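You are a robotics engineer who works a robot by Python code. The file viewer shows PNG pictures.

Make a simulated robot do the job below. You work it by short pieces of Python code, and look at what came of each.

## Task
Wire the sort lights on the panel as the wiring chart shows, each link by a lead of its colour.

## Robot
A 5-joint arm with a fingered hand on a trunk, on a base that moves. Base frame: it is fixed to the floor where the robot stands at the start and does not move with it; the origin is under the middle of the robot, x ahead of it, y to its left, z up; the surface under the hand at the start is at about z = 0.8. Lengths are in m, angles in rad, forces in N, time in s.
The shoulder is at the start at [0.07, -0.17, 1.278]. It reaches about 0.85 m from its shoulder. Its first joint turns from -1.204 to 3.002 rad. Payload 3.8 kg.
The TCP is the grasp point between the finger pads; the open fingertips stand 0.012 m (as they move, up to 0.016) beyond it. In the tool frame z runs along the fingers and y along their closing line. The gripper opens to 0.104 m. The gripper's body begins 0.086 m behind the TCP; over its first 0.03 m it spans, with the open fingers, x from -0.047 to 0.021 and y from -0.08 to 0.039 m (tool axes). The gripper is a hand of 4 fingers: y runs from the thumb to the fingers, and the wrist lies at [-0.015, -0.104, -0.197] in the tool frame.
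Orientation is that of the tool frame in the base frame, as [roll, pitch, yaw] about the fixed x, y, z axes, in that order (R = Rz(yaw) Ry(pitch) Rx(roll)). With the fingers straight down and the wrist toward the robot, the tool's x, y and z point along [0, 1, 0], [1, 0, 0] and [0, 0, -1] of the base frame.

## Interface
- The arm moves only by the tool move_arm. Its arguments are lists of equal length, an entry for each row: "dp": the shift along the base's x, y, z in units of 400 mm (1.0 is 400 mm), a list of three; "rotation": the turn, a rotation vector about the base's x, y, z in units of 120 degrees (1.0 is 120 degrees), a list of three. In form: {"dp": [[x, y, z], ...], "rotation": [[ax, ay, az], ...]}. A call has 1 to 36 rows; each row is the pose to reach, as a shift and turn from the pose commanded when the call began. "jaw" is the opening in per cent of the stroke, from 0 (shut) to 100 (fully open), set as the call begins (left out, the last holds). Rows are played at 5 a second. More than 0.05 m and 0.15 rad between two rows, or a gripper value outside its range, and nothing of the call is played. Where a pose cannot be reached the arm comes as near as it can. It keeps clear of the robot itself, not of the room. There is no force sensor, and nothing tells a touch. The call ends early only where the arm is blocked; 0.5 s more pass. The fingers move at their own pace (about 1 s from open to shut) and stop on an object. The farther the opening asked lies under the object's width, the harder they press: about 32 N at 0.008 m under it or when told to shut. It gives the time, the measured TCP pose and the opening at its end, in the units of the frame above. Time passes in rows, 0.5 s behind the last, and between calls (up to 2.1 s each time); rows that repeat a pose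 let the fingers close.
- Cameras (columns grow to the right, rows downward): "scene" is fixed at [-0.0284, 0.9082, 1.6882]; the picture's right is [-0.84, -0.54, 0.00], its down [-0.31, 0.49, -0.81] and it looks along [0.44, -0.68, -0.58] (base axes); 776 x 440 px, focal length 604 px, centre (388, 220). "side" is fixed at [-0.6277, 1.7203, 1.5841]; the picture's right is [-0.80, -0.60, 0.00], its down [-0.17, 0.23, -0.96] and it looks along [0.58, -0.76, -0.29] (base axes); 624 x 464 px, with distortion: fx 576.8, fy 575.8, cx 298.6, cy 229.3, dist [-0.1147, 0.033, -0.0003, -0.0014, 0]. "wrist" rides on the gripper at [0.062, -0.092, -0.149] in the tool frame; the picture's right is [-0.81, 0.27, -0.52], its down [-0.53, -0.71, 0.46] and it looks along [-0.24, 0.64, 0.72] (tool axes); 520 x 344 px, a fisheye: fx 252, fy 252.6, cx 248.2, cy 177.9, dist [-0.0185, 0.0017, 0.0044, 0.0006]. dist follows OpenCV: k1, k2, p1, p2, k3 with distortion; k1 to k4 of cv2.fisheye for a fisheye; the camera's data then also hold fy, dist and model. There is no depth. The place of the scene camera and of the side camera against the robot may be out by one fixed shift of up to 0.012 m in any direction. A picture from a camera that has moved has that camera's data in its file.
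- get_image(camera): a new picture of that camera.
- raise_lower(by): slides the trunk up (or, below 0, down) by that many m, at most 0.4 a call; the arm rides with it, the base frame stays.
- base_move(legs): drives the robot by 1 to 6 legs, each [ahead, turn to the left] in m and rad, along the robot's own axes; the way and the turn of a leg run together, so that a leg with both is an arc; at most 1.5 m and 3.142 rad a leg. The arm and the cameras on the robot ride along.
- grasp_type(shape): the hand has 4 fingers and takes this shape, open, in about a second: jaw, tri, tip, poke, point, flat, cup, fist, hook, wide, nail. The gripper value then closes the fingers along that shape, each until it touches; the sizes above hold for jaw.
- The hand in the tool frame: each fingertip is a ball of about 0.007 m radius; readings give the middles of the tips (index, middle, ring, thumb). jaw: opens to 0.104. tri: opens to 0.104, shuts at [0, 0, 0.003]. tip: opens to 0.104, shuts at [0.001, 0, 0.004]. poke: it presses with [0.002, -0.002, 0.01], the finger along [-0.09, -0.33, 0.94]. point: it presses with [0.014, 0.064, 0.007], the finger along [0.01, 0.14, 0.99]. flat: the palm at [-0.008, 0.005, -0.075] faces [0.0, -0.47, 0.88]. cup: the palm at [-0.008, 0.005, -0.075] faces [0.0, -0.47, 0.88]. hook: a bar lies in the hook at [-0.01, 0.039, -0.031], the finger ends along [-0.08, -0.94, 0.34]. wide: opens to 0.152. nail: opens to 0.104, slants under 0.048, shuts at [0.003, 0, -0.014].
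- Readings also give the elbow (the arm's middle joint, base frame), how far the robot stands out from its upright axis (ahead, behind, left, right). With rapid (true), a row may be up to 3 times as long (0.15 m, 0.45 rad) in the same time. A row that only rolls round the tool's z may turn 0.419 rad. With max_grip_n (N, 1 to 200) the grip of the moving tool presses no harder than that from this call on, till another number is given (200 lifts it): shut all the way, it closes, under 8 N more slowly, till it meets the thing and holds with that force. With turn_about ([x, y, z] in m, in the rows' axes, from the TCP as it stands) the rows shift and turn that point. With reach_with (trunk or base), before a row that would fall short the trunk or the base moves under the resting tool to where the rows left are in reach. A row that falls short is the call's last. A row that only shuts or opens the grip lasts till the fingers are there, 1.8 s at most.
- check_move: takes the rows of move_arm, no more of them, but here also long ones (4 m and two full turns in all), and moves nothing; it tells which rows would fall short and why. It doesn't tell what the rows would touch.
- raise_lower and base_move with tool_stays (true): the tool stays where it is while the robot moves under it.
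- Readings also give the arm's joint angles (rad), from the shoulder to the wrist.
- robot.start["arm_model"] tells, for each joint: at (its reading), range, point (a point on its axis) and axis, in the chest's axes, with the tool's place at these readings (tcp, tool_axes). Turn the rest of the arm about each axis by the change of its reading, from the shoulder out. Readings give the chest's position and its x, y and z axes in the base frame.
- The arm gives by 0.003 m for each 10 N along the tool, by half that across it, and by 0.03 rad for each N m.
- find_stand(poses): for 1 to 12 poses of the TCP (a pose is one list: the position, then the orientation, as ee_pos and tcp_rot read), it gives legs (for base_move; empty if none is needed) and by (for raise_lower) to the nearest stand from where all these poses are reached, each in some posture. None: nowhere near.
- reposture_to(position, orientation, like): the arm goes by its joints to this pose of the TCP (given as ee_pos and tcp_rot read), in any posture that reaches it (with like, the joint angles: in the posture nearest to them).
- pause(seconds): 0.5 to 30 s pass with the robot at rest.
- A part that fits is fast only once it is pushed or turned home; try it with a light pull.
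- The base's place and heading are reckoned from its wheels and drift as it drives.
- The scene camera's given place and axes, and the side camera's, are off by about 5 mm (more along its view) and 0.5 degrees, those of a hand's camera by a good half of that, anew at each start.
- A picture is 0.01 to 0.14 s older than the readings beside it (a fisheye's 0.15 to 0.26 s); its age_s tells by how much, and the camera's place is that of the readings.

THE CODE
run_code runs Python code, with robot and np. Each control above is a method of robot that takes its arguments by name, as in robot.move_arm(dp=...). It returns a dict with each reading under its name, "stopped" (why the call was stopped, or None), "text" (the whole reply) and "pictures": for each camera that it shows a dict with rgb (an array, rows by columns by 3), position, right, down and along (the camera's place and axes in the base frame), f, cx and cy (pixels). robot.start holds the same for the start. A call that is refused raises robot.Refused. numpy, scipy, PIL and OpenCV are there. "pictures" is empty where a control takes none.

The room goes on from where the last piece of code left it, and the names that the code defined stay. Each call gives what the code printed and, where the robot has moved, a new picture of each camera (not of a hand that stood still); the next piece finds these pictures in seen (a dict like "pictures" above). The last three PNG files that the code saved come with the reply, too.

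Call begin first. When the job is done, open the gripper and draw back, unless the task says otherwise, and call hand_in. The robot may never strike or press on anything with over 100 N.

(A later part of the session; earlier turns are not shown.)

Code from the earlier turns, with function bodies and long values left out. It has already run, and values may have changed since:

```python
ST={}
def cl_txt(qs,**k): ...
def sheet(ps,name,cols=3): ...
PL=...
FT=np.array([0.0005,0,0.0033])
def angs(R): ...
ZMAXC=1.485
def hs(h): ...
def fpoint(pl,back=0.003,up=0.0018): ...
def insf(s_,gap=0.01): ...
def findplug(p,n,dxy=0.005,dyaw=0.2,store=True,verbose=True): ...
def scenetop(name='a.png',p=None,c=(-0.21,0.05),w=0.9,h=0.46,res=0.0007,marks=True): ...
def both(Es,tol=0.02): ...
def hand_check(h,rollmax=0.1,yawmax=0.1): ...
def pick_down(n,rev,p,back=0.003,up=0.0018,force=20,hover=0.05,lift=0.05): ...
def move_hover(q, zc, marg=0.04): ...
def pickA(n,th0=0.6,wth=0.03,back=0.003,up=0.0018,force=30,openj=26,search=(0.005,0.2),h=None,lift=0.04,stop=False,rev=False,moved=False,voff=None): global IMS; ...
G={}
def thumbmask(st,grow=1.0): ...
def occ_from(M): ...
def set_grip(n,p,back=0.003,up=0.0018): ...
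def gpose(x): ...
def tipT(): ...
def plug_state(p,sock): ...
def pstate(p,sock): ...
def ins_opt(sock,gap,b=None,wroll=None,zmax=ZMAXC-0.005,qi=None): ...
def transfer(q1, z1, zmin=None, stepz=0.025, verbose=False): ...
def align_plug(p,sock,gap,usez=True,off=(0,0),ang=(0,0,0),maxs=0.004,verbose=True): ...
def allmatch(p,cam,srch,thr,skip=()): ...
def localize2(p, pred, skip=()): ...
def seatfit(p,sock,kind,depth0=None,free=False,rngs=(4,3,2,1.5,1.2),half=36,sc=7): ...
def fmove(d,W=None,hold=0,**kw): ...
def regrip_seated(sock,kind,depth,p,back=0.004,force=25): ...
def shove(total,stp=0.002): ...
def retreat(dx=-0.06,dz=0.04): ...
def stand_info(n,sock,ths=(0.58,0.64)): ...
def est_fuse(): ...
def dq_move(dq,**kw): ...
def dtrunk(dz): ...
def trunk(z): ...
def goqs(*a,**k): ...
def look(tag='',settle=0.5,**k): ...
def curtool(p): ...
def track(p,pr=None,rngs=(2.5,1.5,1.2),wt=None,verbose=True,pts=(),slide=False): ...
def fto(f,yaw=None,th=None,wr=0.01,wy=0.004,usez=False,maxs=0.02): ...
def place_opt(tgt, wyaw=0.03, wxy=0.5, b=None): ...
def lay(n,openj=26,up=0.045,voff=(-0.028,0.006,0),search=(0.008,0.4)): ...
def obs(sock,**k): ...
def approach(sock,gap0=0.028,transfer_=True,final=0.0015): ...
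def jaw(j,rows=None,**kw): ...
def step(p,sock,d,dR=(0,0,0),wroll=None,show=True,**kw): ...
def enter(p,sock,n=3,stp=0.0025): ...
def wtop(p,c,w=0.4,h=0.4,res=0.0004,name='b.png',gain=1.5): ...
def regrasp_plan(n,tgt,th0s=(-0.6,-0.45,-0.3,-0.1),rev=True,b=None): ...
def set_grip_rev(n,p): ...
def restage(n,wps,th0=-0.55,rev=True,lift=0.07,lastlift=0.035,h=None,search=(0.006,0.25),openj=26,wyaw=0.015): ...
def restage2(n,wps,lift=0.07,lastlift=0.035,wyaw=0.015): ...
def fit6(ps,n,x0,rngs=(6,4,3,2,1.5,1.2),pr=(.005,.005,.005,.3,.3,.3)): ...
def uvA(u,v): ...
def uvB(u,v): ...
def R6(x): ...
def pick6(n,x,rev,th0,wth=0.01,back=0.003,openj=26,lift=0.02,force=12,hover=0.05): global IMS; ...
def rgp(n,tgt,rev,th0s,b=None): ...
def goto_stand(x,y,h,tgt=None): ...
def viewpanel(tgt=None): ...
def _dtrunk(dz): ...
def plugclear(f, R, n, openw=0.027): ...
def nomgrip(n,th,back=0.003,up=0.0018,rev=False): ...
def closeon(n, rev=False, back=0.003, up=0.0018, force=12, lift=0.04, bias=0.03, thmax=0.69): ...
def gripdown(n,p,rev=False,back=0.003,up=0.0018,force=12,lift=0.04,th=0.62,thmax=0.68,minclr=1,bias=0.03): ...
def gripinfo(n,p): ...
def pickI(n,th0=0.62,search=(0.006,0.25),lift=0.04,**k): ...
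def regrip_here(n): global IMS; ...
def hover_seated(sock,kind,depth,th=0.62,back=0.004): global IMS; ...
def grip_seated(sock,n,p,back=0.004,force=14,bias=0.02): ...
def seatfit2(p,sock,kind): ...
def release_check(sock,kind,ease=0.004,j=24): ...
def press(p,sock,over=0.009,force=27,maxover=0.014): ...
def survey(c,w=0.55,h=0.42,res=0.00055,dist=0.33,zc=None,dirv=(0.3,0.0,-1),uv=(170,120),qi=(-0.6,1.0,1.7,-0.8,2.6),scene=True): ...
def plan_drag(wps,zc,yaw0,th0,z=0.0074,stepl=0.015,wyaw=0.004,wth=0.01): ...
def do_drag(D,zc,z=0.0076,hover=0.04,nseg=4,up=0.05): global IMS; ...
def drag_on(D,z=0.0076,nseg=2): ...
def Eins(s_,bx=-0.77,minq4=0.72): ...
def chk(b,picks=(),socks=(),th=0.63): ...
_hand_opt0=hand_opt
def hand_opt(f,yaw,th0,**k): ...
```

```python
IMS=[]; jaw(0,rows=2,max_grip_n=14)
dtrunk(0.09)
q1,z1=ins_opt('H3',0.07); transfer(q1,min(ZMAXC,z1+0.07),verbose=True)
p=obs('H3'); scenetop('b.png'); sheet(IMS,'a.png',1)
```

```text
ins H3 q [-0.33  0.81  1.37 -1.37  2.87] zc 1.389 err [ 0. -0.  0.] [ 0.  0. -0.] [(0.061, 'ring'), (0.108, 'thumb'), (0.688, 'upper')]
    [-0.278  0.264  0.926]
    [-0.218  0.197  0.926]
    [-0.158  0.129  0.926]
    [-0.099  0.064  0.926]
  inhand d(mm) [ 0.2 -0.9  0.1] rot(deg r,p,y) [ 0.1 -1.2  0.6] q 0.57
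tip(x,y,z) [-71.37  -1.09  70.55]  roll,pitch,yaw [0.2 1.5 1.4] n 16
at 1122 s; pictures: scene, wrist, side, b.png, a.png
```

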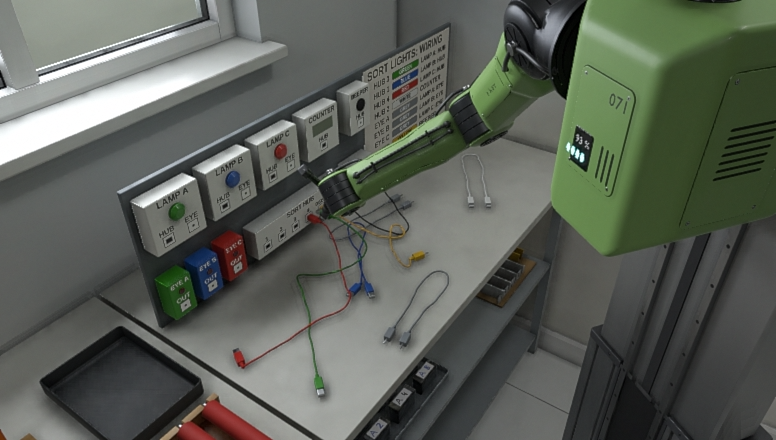

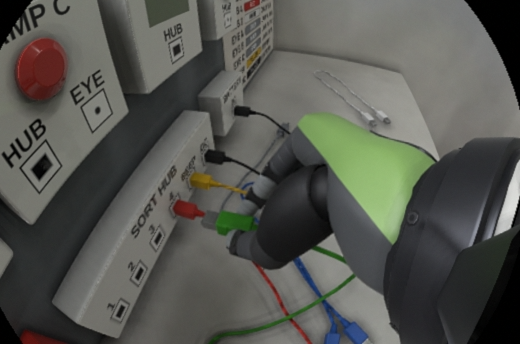

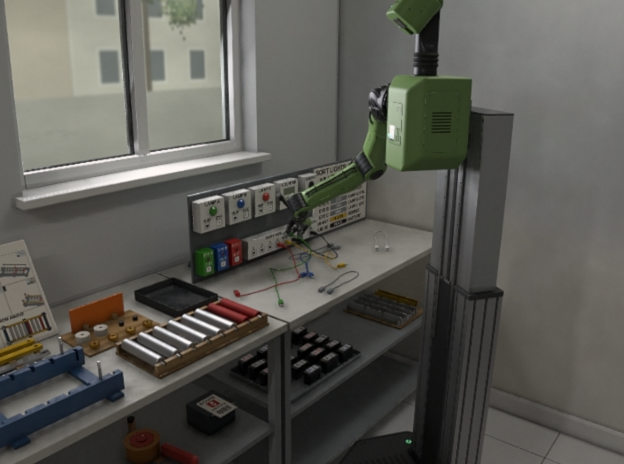

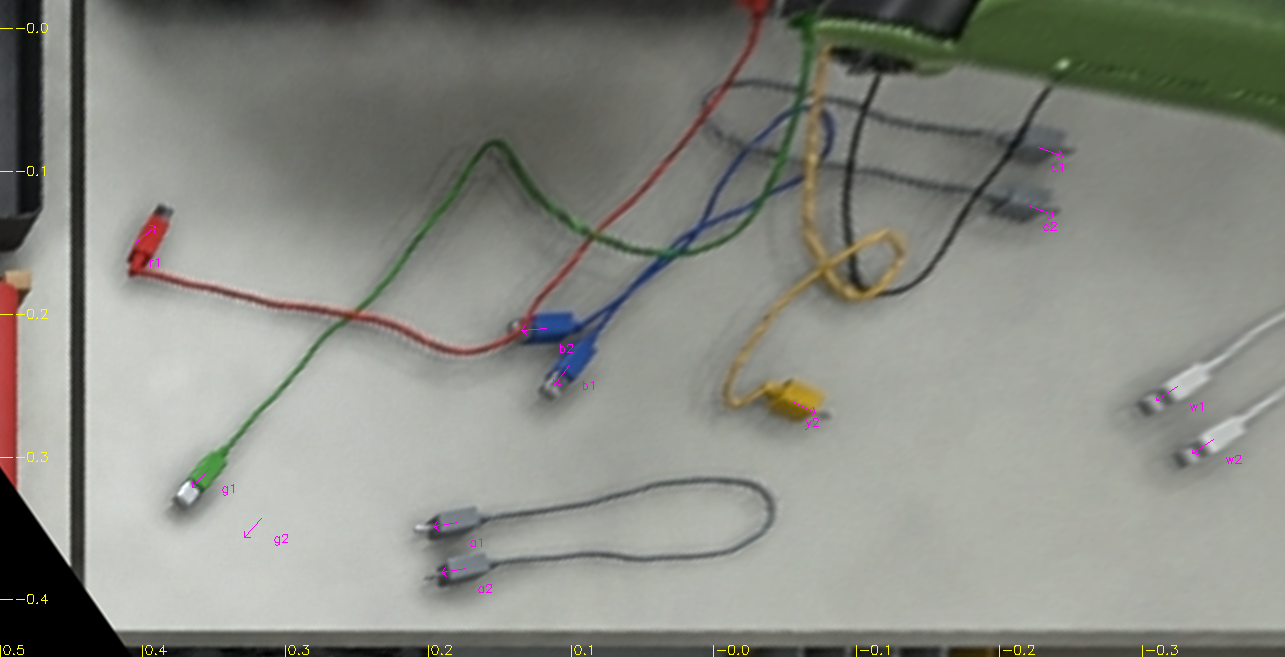

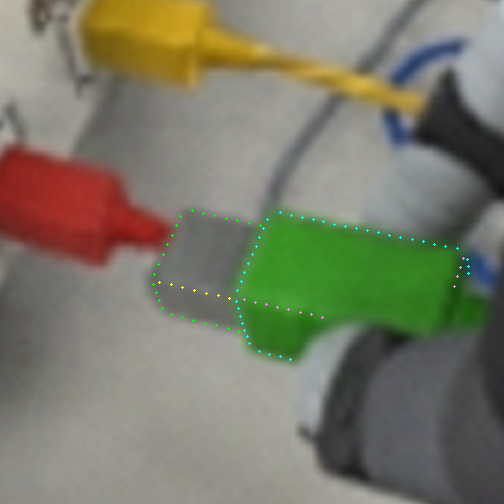

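```python
def insert(sock,transfer_=True,dopress=True):
    global IMS
    IMS=[]; p=approach(sock,transfer_=transfer_)
    for i in range(3):
        e,a=plug_state(p,sock)
        if np.abs(e[1:]).max()<0.00055: break
        align_plug(p,sock,0.0015,usez=False); p=obs(sock)
    e,a=plug_state(p,sock); print('hand th %.2f'%angs(p['tR'])[1],'q',ST['q'].round(2)); IMS=IMS[-1:]
    if np.abs(e[1:]).max()>0.0007 or angs(p['tR'])[1]<0.47 or np.abs(a[1:]).max()>0.05: print('NOT READY'); sheet(IMS,'a.png',1); return p
    p,ok=enter(p,sock); print('entered',ok); IMS=IMS[:1]+IMS[-1:]
    if ok and dopress: p=press(p,sock)
    sheet(IMS[-6:],'a.png',3); return p
p=insert('H3')
```

```text
ins H3 q [-0.2   0.82  1.23 -1.33  2.8 ] zc 1.376 err [-0. -0.  0.] [0. 0. 0.] [(0.06, 'ring'), (0.066, 'thumb'), (0.71, 'upper')]
  inhand d(mm) [-0.  -0.2  0. ] rot(deg r,p,y) [0.1 2.2 0.1] q 0.53
tip(x,y,z) [-27.77  -1.44  -0.55]  roll,pitch,yaw [-0.4  3.4 -0.7] n 11
  move [15.8  1.4  0.5] dz -28.7 left deg [0. 0. 0.]
  inhand d(mm) [-0.  0. -0.] rot(deg r,p,y) [-0.1  1.2 -0.3] q 0.51
tip(x,y,z) [-12.63   0.1    0.65]  roll,pitch,yaw [-1.  -1.1 -0.5] n 10
  move [ 8.6 -0.1 -0.6] dz 0.0 left deg [-0.9 -0.8 -0.1]
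  inhand d(mm) [ 0.1 -0.1 -0. ] rot(deg r,p,y) [-0.1  1.7 -0.4] q 0.48
tip(x,y,z) [-3.84 -0.53 -0.73]  roll,pitch,yaw [-0.8 -0.3 -0. ] n 9
  move [2.3 0.5 0.7] dz 0.0 left deg [-0.5 -0.5 -0.1]
  inhand d(mm) [ 0.1 -0.1 -0. ] rot(deg r,p,y) [-0.   2.2 -0.3] q 0.53
tip(x,y,z) [-1.75  0.56 -0.12]  roll,pitch,yaw [-0.7  0.3 -0. ] n 9
  move [ 0.3 -0.6  0.1] dz 0.0 left deg [-0.3 -0.2 -0. ]
  inhand d(mm) [ 0.1 -0.1 -0. ] rot(deg r,p,y) [-0.3  3.  -0.4] q 0.49
tip(x,y,z) [-0.76 -0.31 -0.26]  roll,pitch,yaw [-0.3  0.2 -0.1] n 8
hand th 0.70 q [-0.2   0.88  1.25 -1.32  2.83]
cmd 1.7 n 9 lag [-0.8  0.2 -0.2] | inhand [-0.2  0.  -0. ] [-0.3  0.5 -0.7] q 0.46 | tip(x,y,z) [ 0.74 -0.47 -0.71]  roll,pitch,yaw [-0.5  0.8 -0.8]
cmd 4.2 n 9 lag [-0.9  0.1 -0.1] | inhand [-0.7 -0.4 -0. ] [-0.2  1.  -0.3] q 0.42 | tip(x,y,z) [ 1.89 -0.71 -1.02]  roll,pitch,yaw [-0.3  1.4 -0.5]
cmd 6.7 n 8 lag [-0.9 -0.   0.9] | inhand [-1.3 -0.7  0. ] [-0.3  0.9  0.5] q 0.45 | tip(x,y,z) [ 2.81 -0.54 -0.13]  roll,pitch,yaw [-0.5  1.3  0.3]
entered True
cmd 9.5 n 8 lag [-0.5 -0.2 -0.2] | inhand [-1.2 -0.9  0. ] [-0.1  0.9  1.5] q 0.49 | tip(x,y,z) [ 5.04 -0.47 -0.27]  roll,pitch,yaw [-0.2  1.4  1.3]
cmd 12.2 n 7 lag [-0.9 -0.7 -0.1] | inhand [-1.9 -0.7  0. ] [-0.2  1.   2.3] q 0.40 | tip(x,y,z) [ 6.18 -0.61 -0.45]  roll,pitch,yaw [-0.3  1.6  2. ]
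cmd 14.9 n 6 lag [-1.8  0.1 -0.1] | inhand [-1.5 -0.8  0. ] [-0.1  2.   1.2] q 0.42 | tip(x,y,z) [ 7.52 -1.16 -1.04]  roll,pitch,yaw [-0.1  2.9  0.8]
cmd 17.7 n 8 lag [ 0.8  1.  -0.4] | inhand [-1.2 -1.   0. ] [-0.1  1.   0.7] q 0.38 | tip(x,y,z) [11.43 -0.61 -0.93]  roll,pitch,yaw [-0.   1.9  0.4]
cmd 20.4 n 1 lag [ 0.  0. -0.] | inhand [-1.6 -0.9  0. ] [-0.1  0.7  0. ] q 0.42 | tip(x,y,z) [13.82 -0.93 -0.8 ]  roll,pitch,yaw [ 0.   1.7 -0.3]
loc n=10 med=0.10 max=0.17 dcam [-0.8 -0.3  0. ] seg [-0.7685 -0.0352  0.0443]
seat H3 depth 11.7 of 12.0 (gap 0.3) yz [-0.1  0. ] rpy [0.5 0.4 0.4] q 0.49
th 0.70 q [-0.28  0.88  1.35 -1.38  2.88]
at 1159 s; pictures: scene, wrist, side, a.png
```

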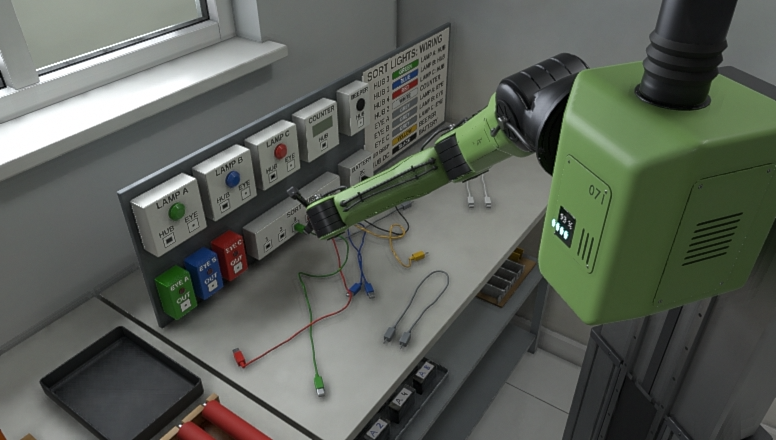

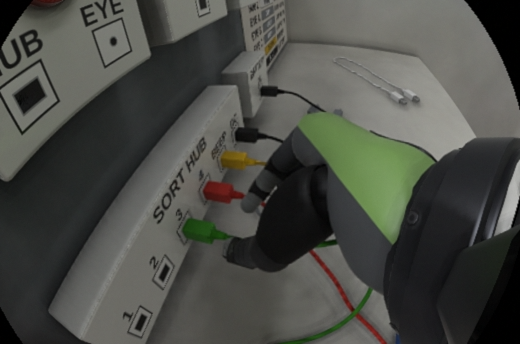

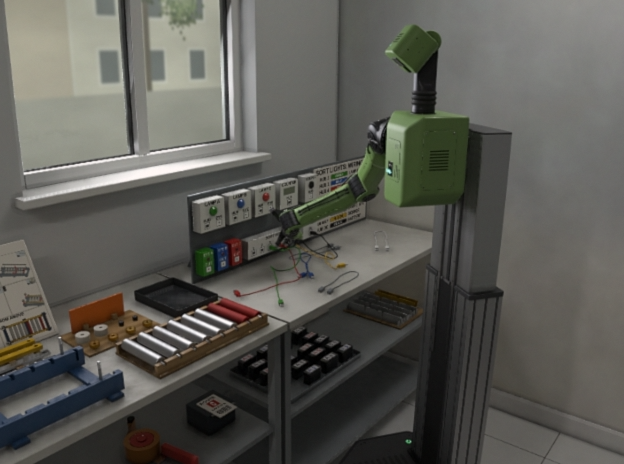

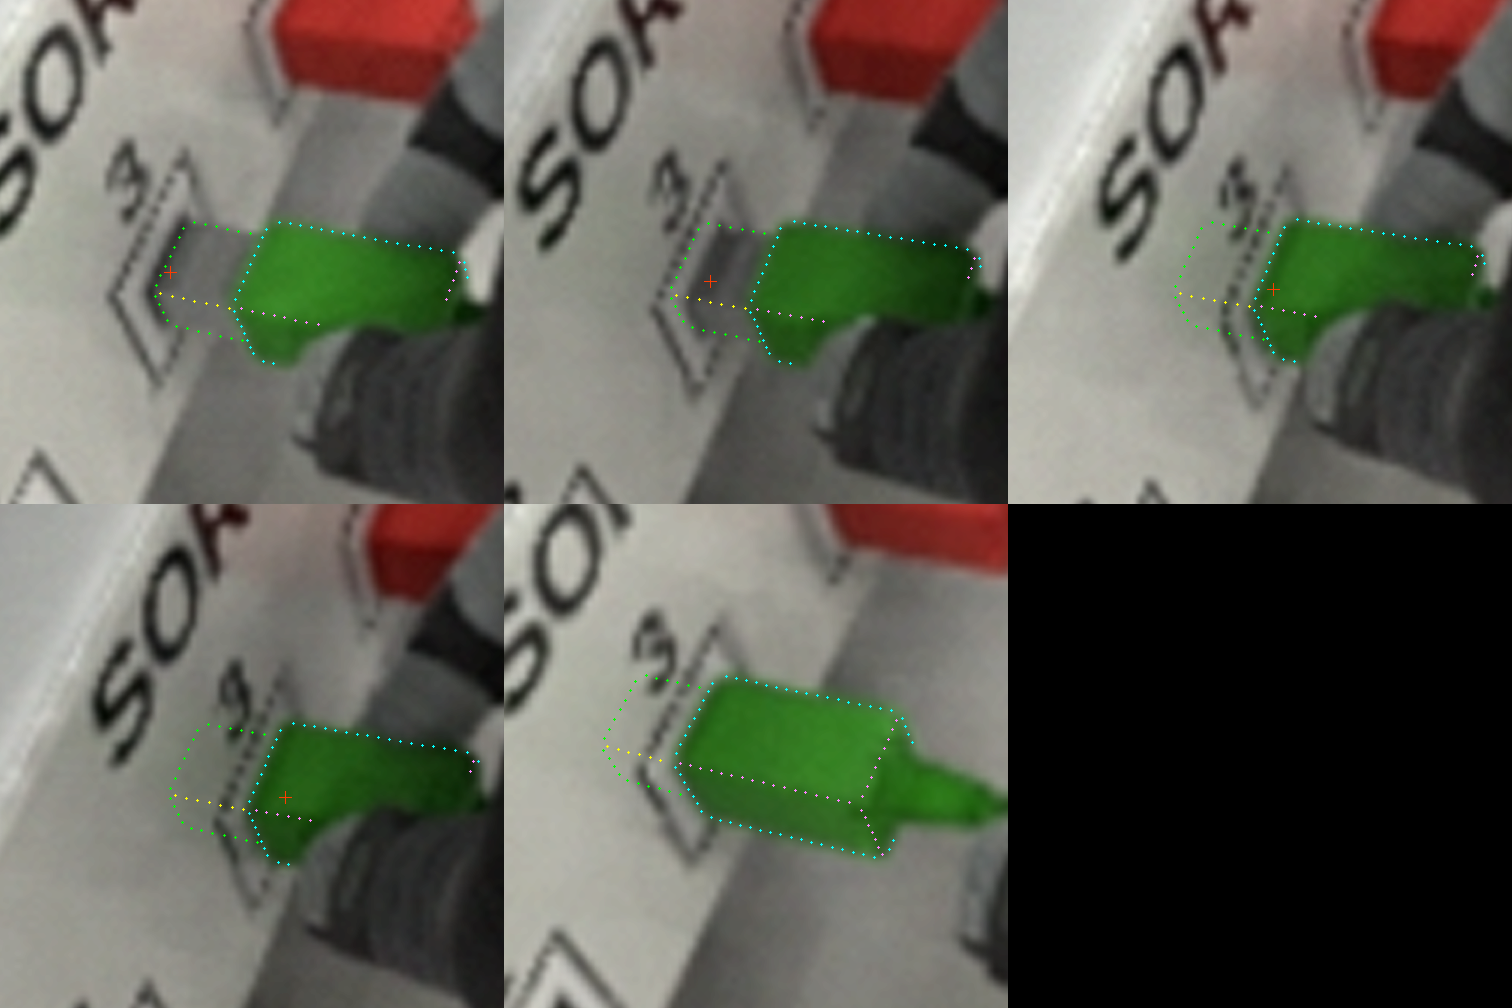

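```python
def backoff(dz=0.06,dx=-0.04):
    dtrunk(min(dz,ZMAXC-ST['cp'][2])); fmove([dx,0,0],W=np.eye(3)*0.005)
backoff()
p=survey((-0.19,0.08),w=0.5,h=0.38,res=0.0005,zc=1.43)
```

```text
view q [-1.1   0.92  2.05 -0.98  2.95] tcp [-0.347  0.098  0.897] cam [-0.36   0.127  1.08 ] pix [174. 125.] [(0.076, 'tip'), (0.323, 'palm2'), (0.572, 'upper')]
loc n=7 med=0.02 max=0.06 dcam [1.  0.9 0.3] seg [-0.7684 -0.0352  0.0442]
at 1166 s; pictures: scene, wrist, side, a.png, b.png
```

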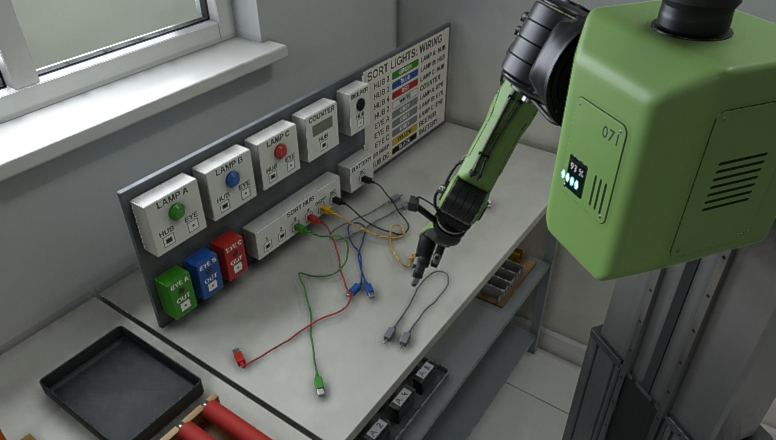

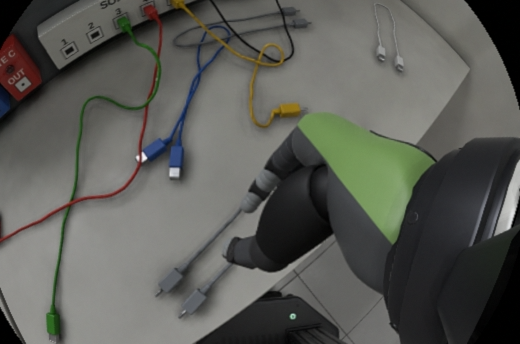

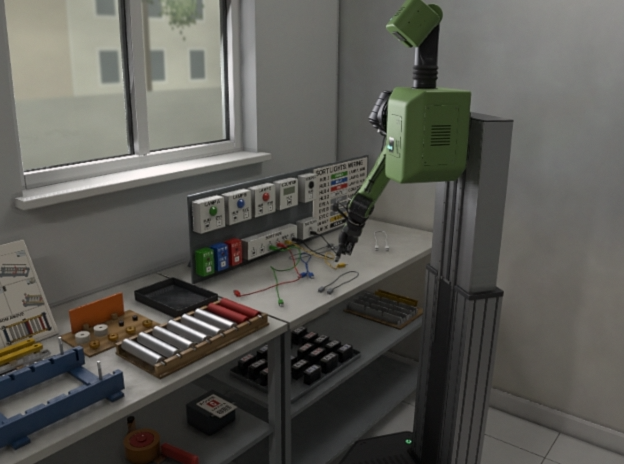

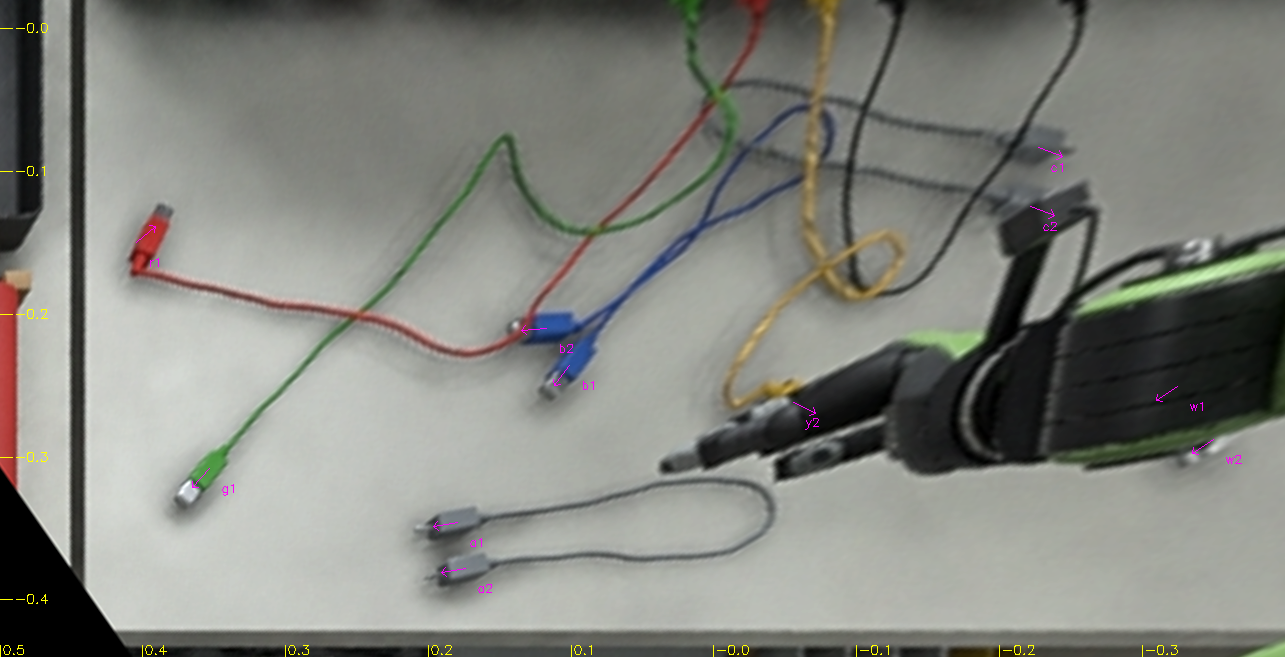

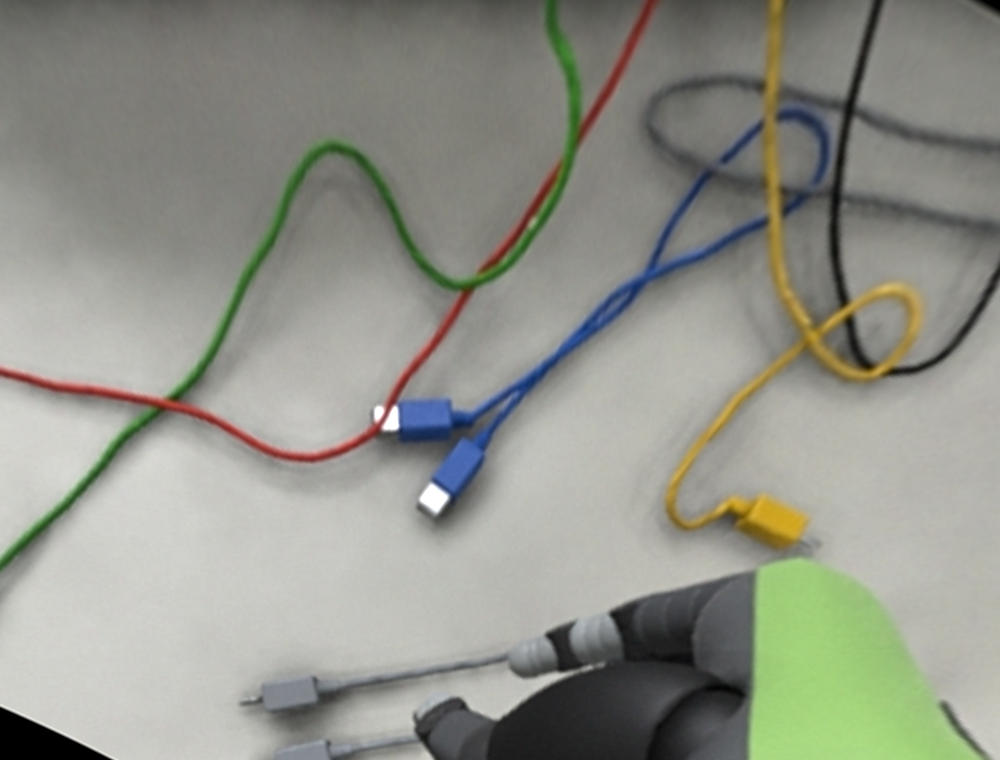

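```python
for n in ['b1','b2']: findplug(p,n,0.006,0.2)
h=hand_opt(fpoint(PL['b2']),PL['b2'][2]+0.03,0.63,wth=0.03,zmax=ZMAXC-0.04); print(hs(h))
for bk in (0.003,0.0):
  for w in (0.019,0.021,0.024): print(bk,w,plugclear(fpoint(PL['b2'],bk),h['R'],'b2',w))
p=pickA('b2',th0=0.63,force=12,stop=True,search=(0.006,0.2),openj=20,h=h); print(ST['r']['grip_width'],ST['r']['fingertips'])
```

```text
b1 [-0.2359  0.1013  2.4897] moved [0.1 0.4 0.9] score 10.5 q 0.52
b2 [-0.2105  0.1177  1.6067] moved [-0.3  0.7 -1.4] score 9.2 q 0.68
q [-0.51  0.7   0.85  0.45  1.71] zc 1.439 err [ 0.  0. -0.] dyaw 0.00 th 0.63 roll 0.00
0.003 0.019 [(1, 'b1:tip'), (10, 'table')]
0.003 0.021 [(0, 'b1:tip'), (10, 'table')]
0.003 0.024 [(-1, 'b1:tip'), (10, 'table')]
0.0 0.019 [(1, 'b1:tip2'), (10, 'table')]
0.0 0.021 [(1, 'b1:tip2'), (10, 'table')]
0.0 0.024 [(1, 'b1:tip2'), (10, 'table')]
pick b2 q [-0.51  0.7   0.85  0.45  1.71] zc 1.439 err [ 0.  0. -0.] dyaw 0.00 th 0.63 roll 0.00
loc n=21 med=0.06 max=0.19 dcam [0.4 1.2 0.1] seg [-0.7684 -0.035   0.0444]
b2 [-0.2104  0.117   1.6079] moved [ 0.2 -0.7  0.1] score 8.5 q 0.53
0.0186 [[-0.0005, 0.0171, 0.0037], [-0.0082, -0.0038, -0.0467], [-0.0246, -0.0071, -0.0543], [0.0, -0.0181, 0.0028]]
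at 1172 s; pictures: scene, wrist, side, a.png
```

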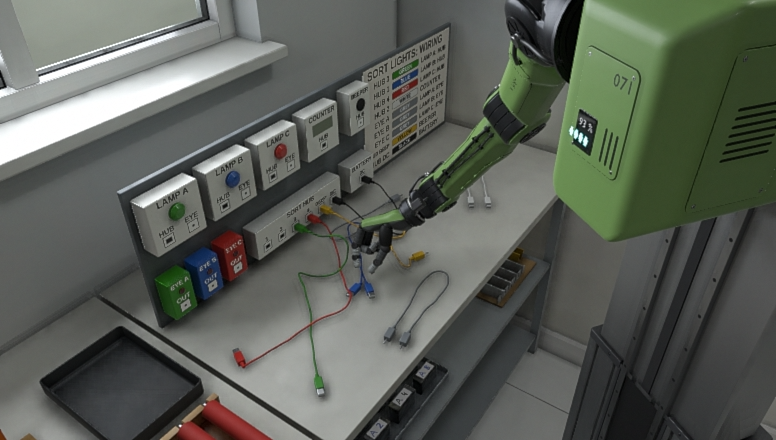

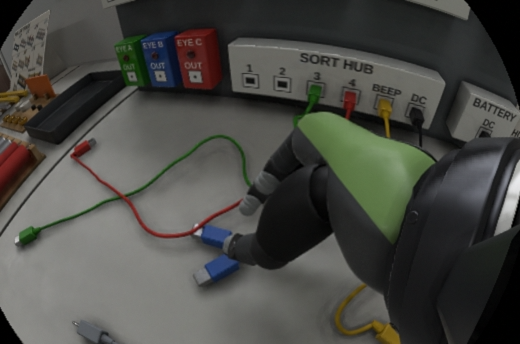

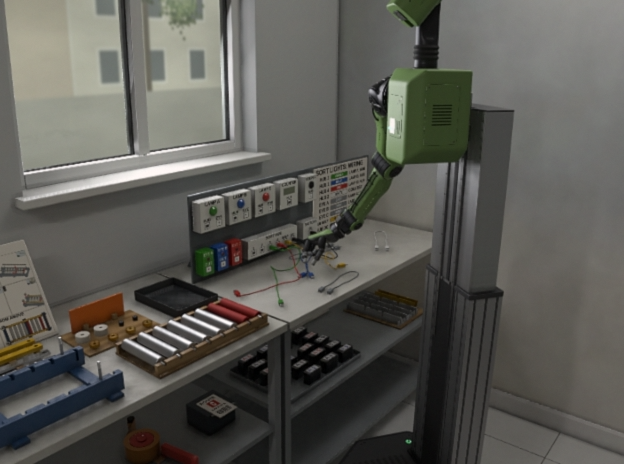

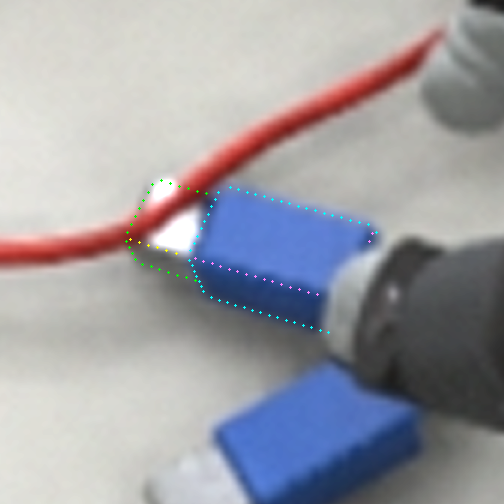

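```python
def gripinfo(n,p):
    set_grip(n,ST['gp']); IMS.append(track(p)); print('skew %.3f'%np.arcsin(G['R'][1,0]),'pinch',(G['R'].T@(FT-G['t'])*1000).round(1),'th %.2f'%angs(G['R'].T)[1]); sheet(IMS[-3:],'g.png',3)
p=gripdown('b2',p,th=0.63,minclr=-1,lift=0.004)
fmove([0,-0.018,0.012]); fmove([0,0,0.02]); p=look(verbose=False); gripinfo('b2',p)
```

```text
replan q [-0.51  0.7   0.85  0.45  1.71] zc 1.438 err [-0.  0.  0.] dyaw -0.00 th 0.63 roll -0.00
clear [(0, 'b1:tip'), (10, 'table')]
  align d [ 0.  -1.6  0. ] dR [ 0. -3. -4.] dz 0.0 left [ 3. -9.  2.]
err(along,left,up) [ 0.1 -0.4 20.2] dyaw -0.002 th 0.64 roll 0.001
b2 [-0.2098  0.1174  1.6664] moved [0.6 0.4 3.4] score 0.0 q 0.42
err(along,left,up) [-0.3  1.1  0.5] dyaw -0.058 th 0.64 roll 0.003
  square: dz -18.2 left [-0.001  0.    -0.   ]
b2 [-0.2097  0.1173  1.6779] moved [ 0.1 -0.2  0.7] score 0.0 q 0.40
err(along,left,up) [1.5 0.5 0.1] dyaw -0.010 th 0.64 roll -0.001
grip 0.0097 [0.0014, 0.0122, 0.0047] [0.0009, -0.0127, 0.0033]
b2 [-0.2109  0.1167  1.696 ] moved [-1.2 -0.5  1. ] score 5.5 q 0.43
grip 0.0086
grip: pinch in plug frame [-1.3 -1.   1.7] yaw in hand -0.005 q 0.54
  inhand d(mm) [-0.2  0.2 -0. ] rot(deg r,p,y) [ 0.1 -0.2 -0.2] q 0.54
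skew 0.009 pinch [-1.  -1.2  1.8] th 0.64
at 1190 s; pictures: scene, wrist, side, a.png, g.png
```

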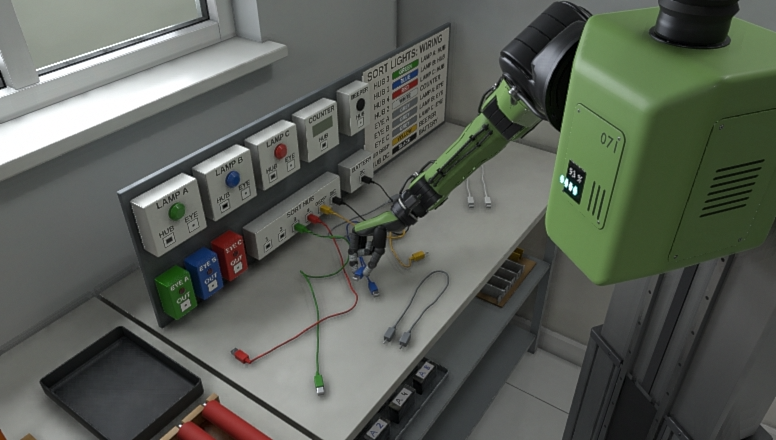

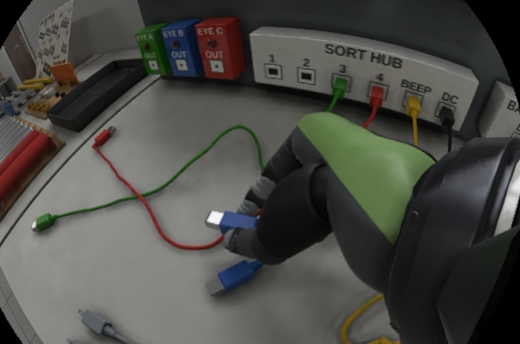

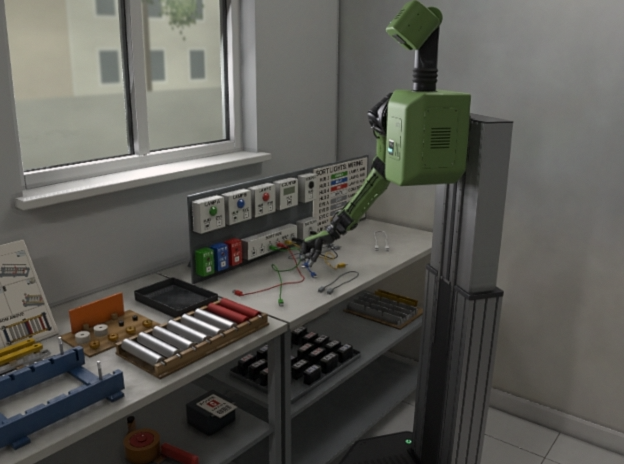

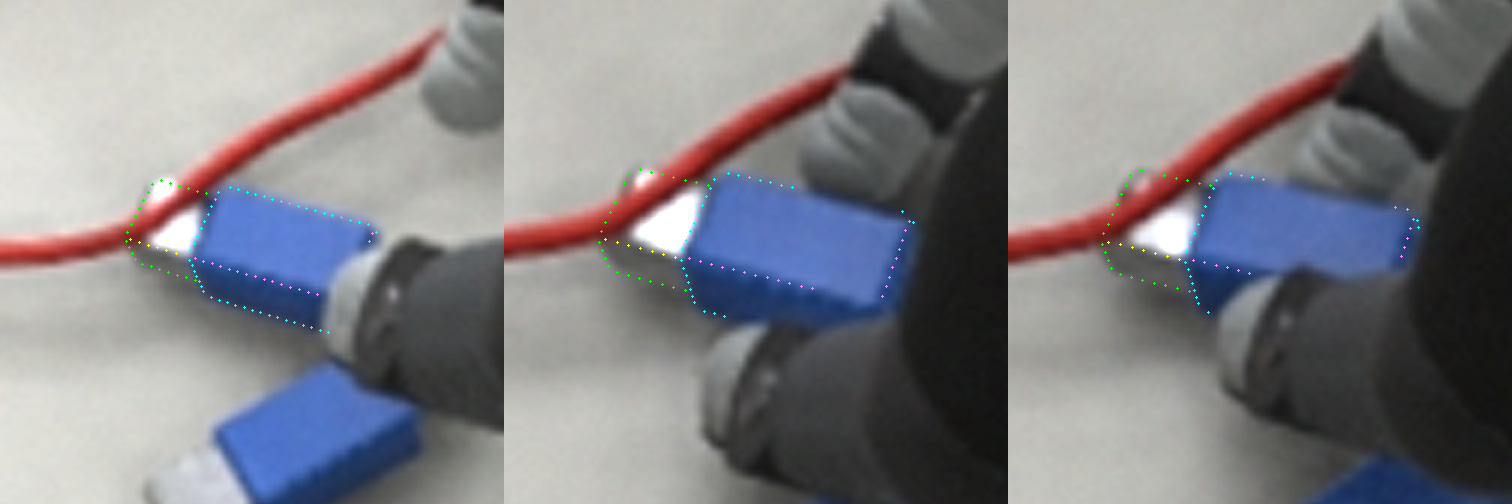

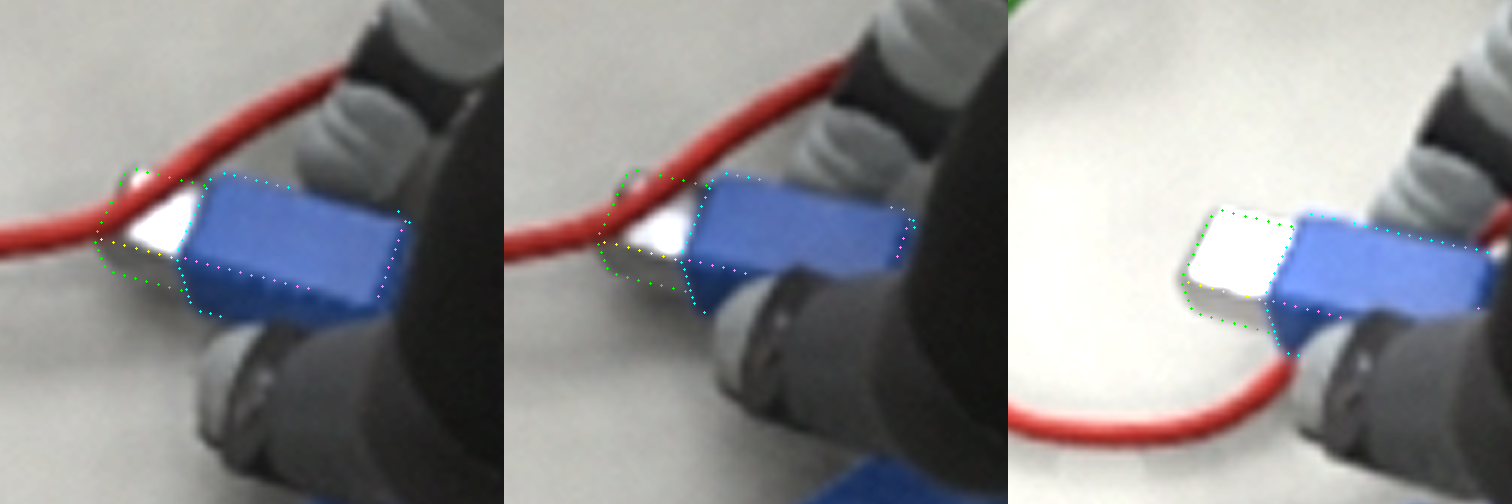

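```python
IMS=[]; jaw(0,rows=2,max_grip_n=14)
dtrunk(min(0.045,ZMAXC-ST['cp'][2]))
q1,z1=ins_opt('H1',0.06); transfer(q1,min(ZMAXC,z1+0.04),verbose=True)
p=obs('H1'); scenetop('b.png'); sheet(IMS,'a.png',1)
```

```text
ins H1 q [-0.16  0.83  1.63 -1.74  2.76] zc 1.296 err [-0. -0. -0.] [0. 0. 0.] [(0.06, 'ring'), (0.096, 'thumb'), (0.717, 'upper')]
    [-0.189  0.109  0.901]
    [-0.168  0.122  0.899]
    [-0.147  0.132  0.904]
    [-0.127  0.14   0.914]
    [-0.106  0.148  0.913]
    [-0.086  0.156  0.913]
  inhand d(mm) [ 0.3  0.3 -0.1] rot(deg r,p,y) [-0.1 -1.7 -0.4] q 0.60
tip(x,y,z) [-60.39  -1.81  40.2 ]  roll,pitch,yaw [ 0.1 -1.4 -0.6] n 16
at 1207 s; pictures: scene, wrist, side, b.png, a.png
```

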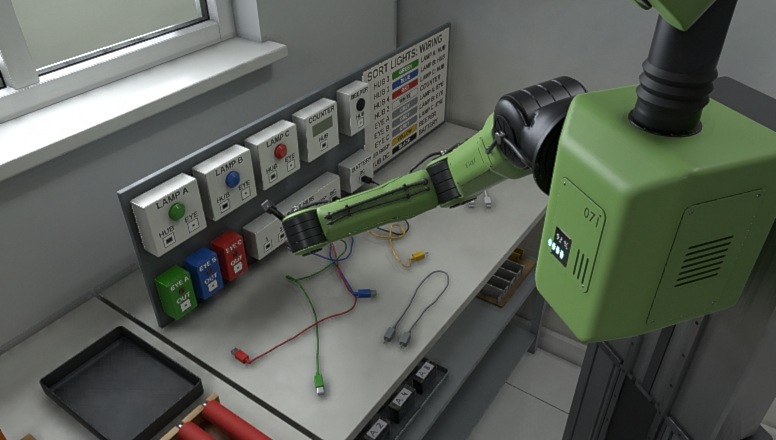

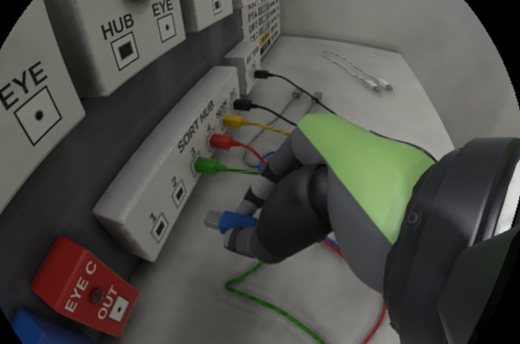

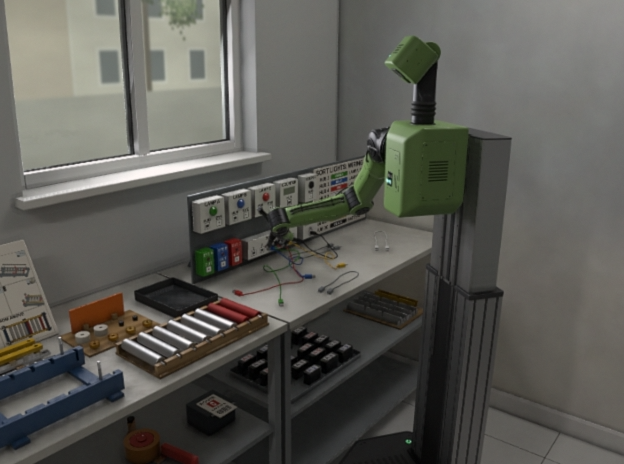

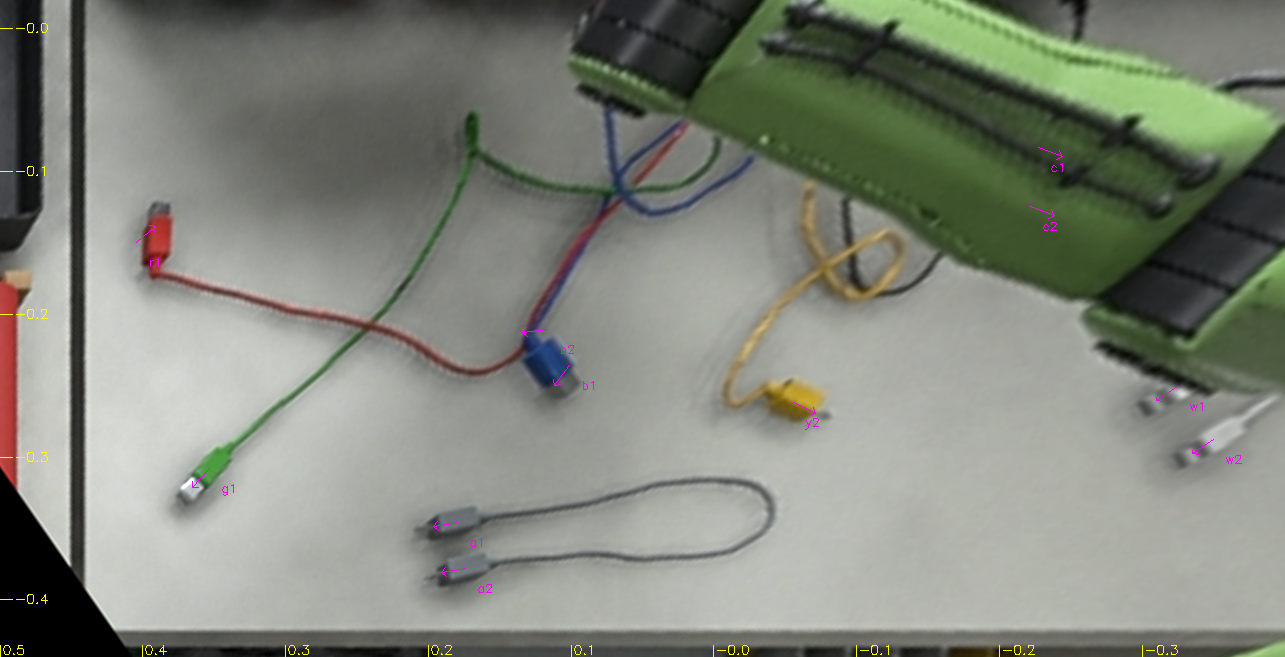

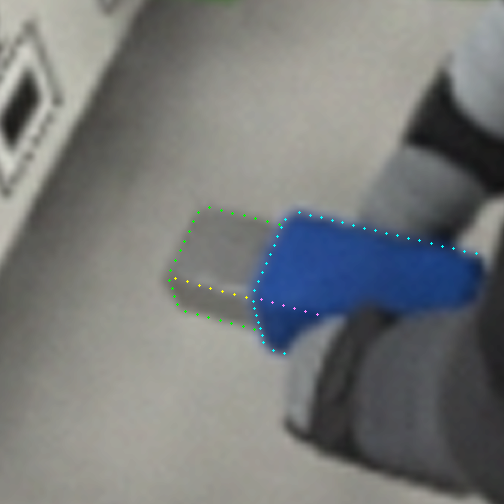

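```python
p=insert('H1')
```

```text
ins H1 q [-0.06  0.82  1.47 -1.65  2.67] zc 1.303 err [-0.  0.  0.] [-0. -0. -0.] [(0.061, 'ring'), (0.064, 'thumb'), (0.737, 'upper')]
  inhand d(mm) [ 0.3  0.3 -0.1] rot(deg r,p,y) [-0.2 -2.  -0.3] q 0.60
tip(x,y,z) [-28.67  -1.01  -1.01]  roll,pitch,yaw [-0.1 -0.3  0.3] n 12
  move [16.7  1.   1. ] dz -10.5 left deg [0. 0. 0.]
  inhand d(mm) [ 0.3  0.2 -0. ] rot(deg r,p,y) [ 0.  -2.1 -0.6] q 0.53
tip(x,y,z) [-11.86  -0.41   0.94]  roll,pitch,yaw [-0.6  0.3 -0.3] n 11
  move [ 7.9  0.4 -0.9] dz 0.0 left deg [-0. -0. -0.]
  inhand d(mm) [ 0.4  0.1 -0. ] rot(deg r,p,y) [-0.  -2.3 -0.5] q 0.53
tip(x,y,z) [-5.26 -0.56  0.84]  roll,pitch,yaw [-0.1 -0.3 -0.2] n 7
  move [ 3.8  0.6 -0.8] dz 0.0 left deg [-0. -0. -0.]
  inhand d(mm) [-0.3  1.  -0.2] rot(deg r,p,y) [-0.3 -1.1 -0.2] q 0.54
tip(x,y,z) [-1.89  0.16 -2.  ]  roll,pitch,yaw [-0.2  1.   0.2] n 6
  move [ 0.4 -0.2  2. ] dz 0.0 left deg [0.2 0.1 0.1]
  inhand d(mm) [ 0.1  0.7 -0.1] rot(deg r,p,y) [-0.1 -1.8 -0.9] q 0.50
tip(x,y,z) [-0.6  -0.7  -0.13]  roll,pitch,yaw [ 0.3 -0.3 -0.7] n 6
  move [-0.9  0.7  0.1] dz 0.0 left deg [-0.1 -0.  -0. ]
  inhand d(mm) [ 0.   0.7 -0.1] rot(deg r,p,y) [-0.1 -3.1 -0.8] q 0.57
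tip(x,y,z) [-2.45  1.2   1.24]  roll,pitch,yaw [ 0.2 -1.7  0.3] n 8
  move [ 1.  -1.2 -1.2] dz 0.0 left deg [-0.5 -0.3 -0.2]
  inhand d(mm) [ 0.1  0.7 -0.1] rot(deg r,p,y) [-0.2 -3.2 -0.8] q 0.58
tip(x,y,z) [-1.82 -0.03 -0.41]  roll,pitch,yaw [-0.7 -0.2  0.1] n 6
hand th 0.59 q [ 0.03  0.83  1.37 -1.62  2.58]
cmd 0.7 n 5 lag [-0.3  0.2  0.5] | inhand [-0.3  0.1 -0. ] [-0.1  1.4 -0.2] q 0.48 | tip(x,y,z) [ 0.09  0.13 -0.48]  roll,pitch,yaw [-0.8  1.2 -0.1]
cmd 3.2 n 2 lag [-1.  -1.3 -0. ] | inhand [ 0.7 -1.   0. ] [-0.2  2.   3.4] q 0.46 | tip(x,y,z) [ 2.42 -0.56 -0.82]  roll,pitch,yaw [-0.9  2.   3.6]
cmd 5.7 n 5 lag [ 0.6  1.3 -0.1] | inhand [-0.7 -0.4  0. ] [-0.   0.2  0.5] q 0.47 | tip(x,y,z) [ 4.24 -0.02 -0.  ]  roll,pitch,yaw [-0.5  0.   0.6]
entered True
cmd 8.6 n 0 lag [ 0.  0. -0.] | inhand [-0.8 -0.5  0. ] [ 0.   0.2 -0.2] q 0.40 | tip(x,y,z) [ 7.1  -0.47  0.01]  roll,pitch,yaw [-0.4  0.1 -0.1]
cmd 11.6 n 0 lag [ 0.  0. -0.] | inhand [-1.1 -0.6  0. ] [-0.   1.3 -0.2] q 0.35 | tip(x,y,z) [ 9.69 -0.58 -0.53]  roll,pitch,yaw [-0.3  1.3 -0. ]
cmd 14.5 n 0 lag [ 0.  0. -0.] | inhand [-1.7 -0.5  0. ] [-0.1  1.   1. ] q 0.45 | tip(x,y,z) [12.02  0.04 -0.35]  roll,pitch,yaw [-0.2  1.   1.3]
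cmd 17.5 n 0 lag [ 0.  0. -0.] | inhand [-1.7 -0.6  0. ] [0.1 0.3 1. ] q 0.45 | tip(x,y,z) [15.01 -0.1  -0.  ]  roll,pitch,yaw [0.1 0.4 1.3]
cmd 20.4 n 0 lag [ 0.  0. -0.] | inhand [-2.3 -0.4  0. ] [-0.1  0.9  0.7] q 0.41 | tip(x,y,z) [17.33 -0.06 -0.28]  roll,pitch,yaw [0.  1.1 1.1]
loc n=11 med=0.09 max=0.21 dcam [-0.9  0.2  1.1] seg [-0.7681 -0.0359  0.0453]
seat H1 depth 11.6 of 12.0 (gap 0.4) yz [ 0. -0.] rpy [0.6 0.  0.5] q 0.48
th 0.59 q [-0.04  0.84  1.47 -1.69  2.62]
at 1238 s; pictures: scene, wrist, side, a.png
```

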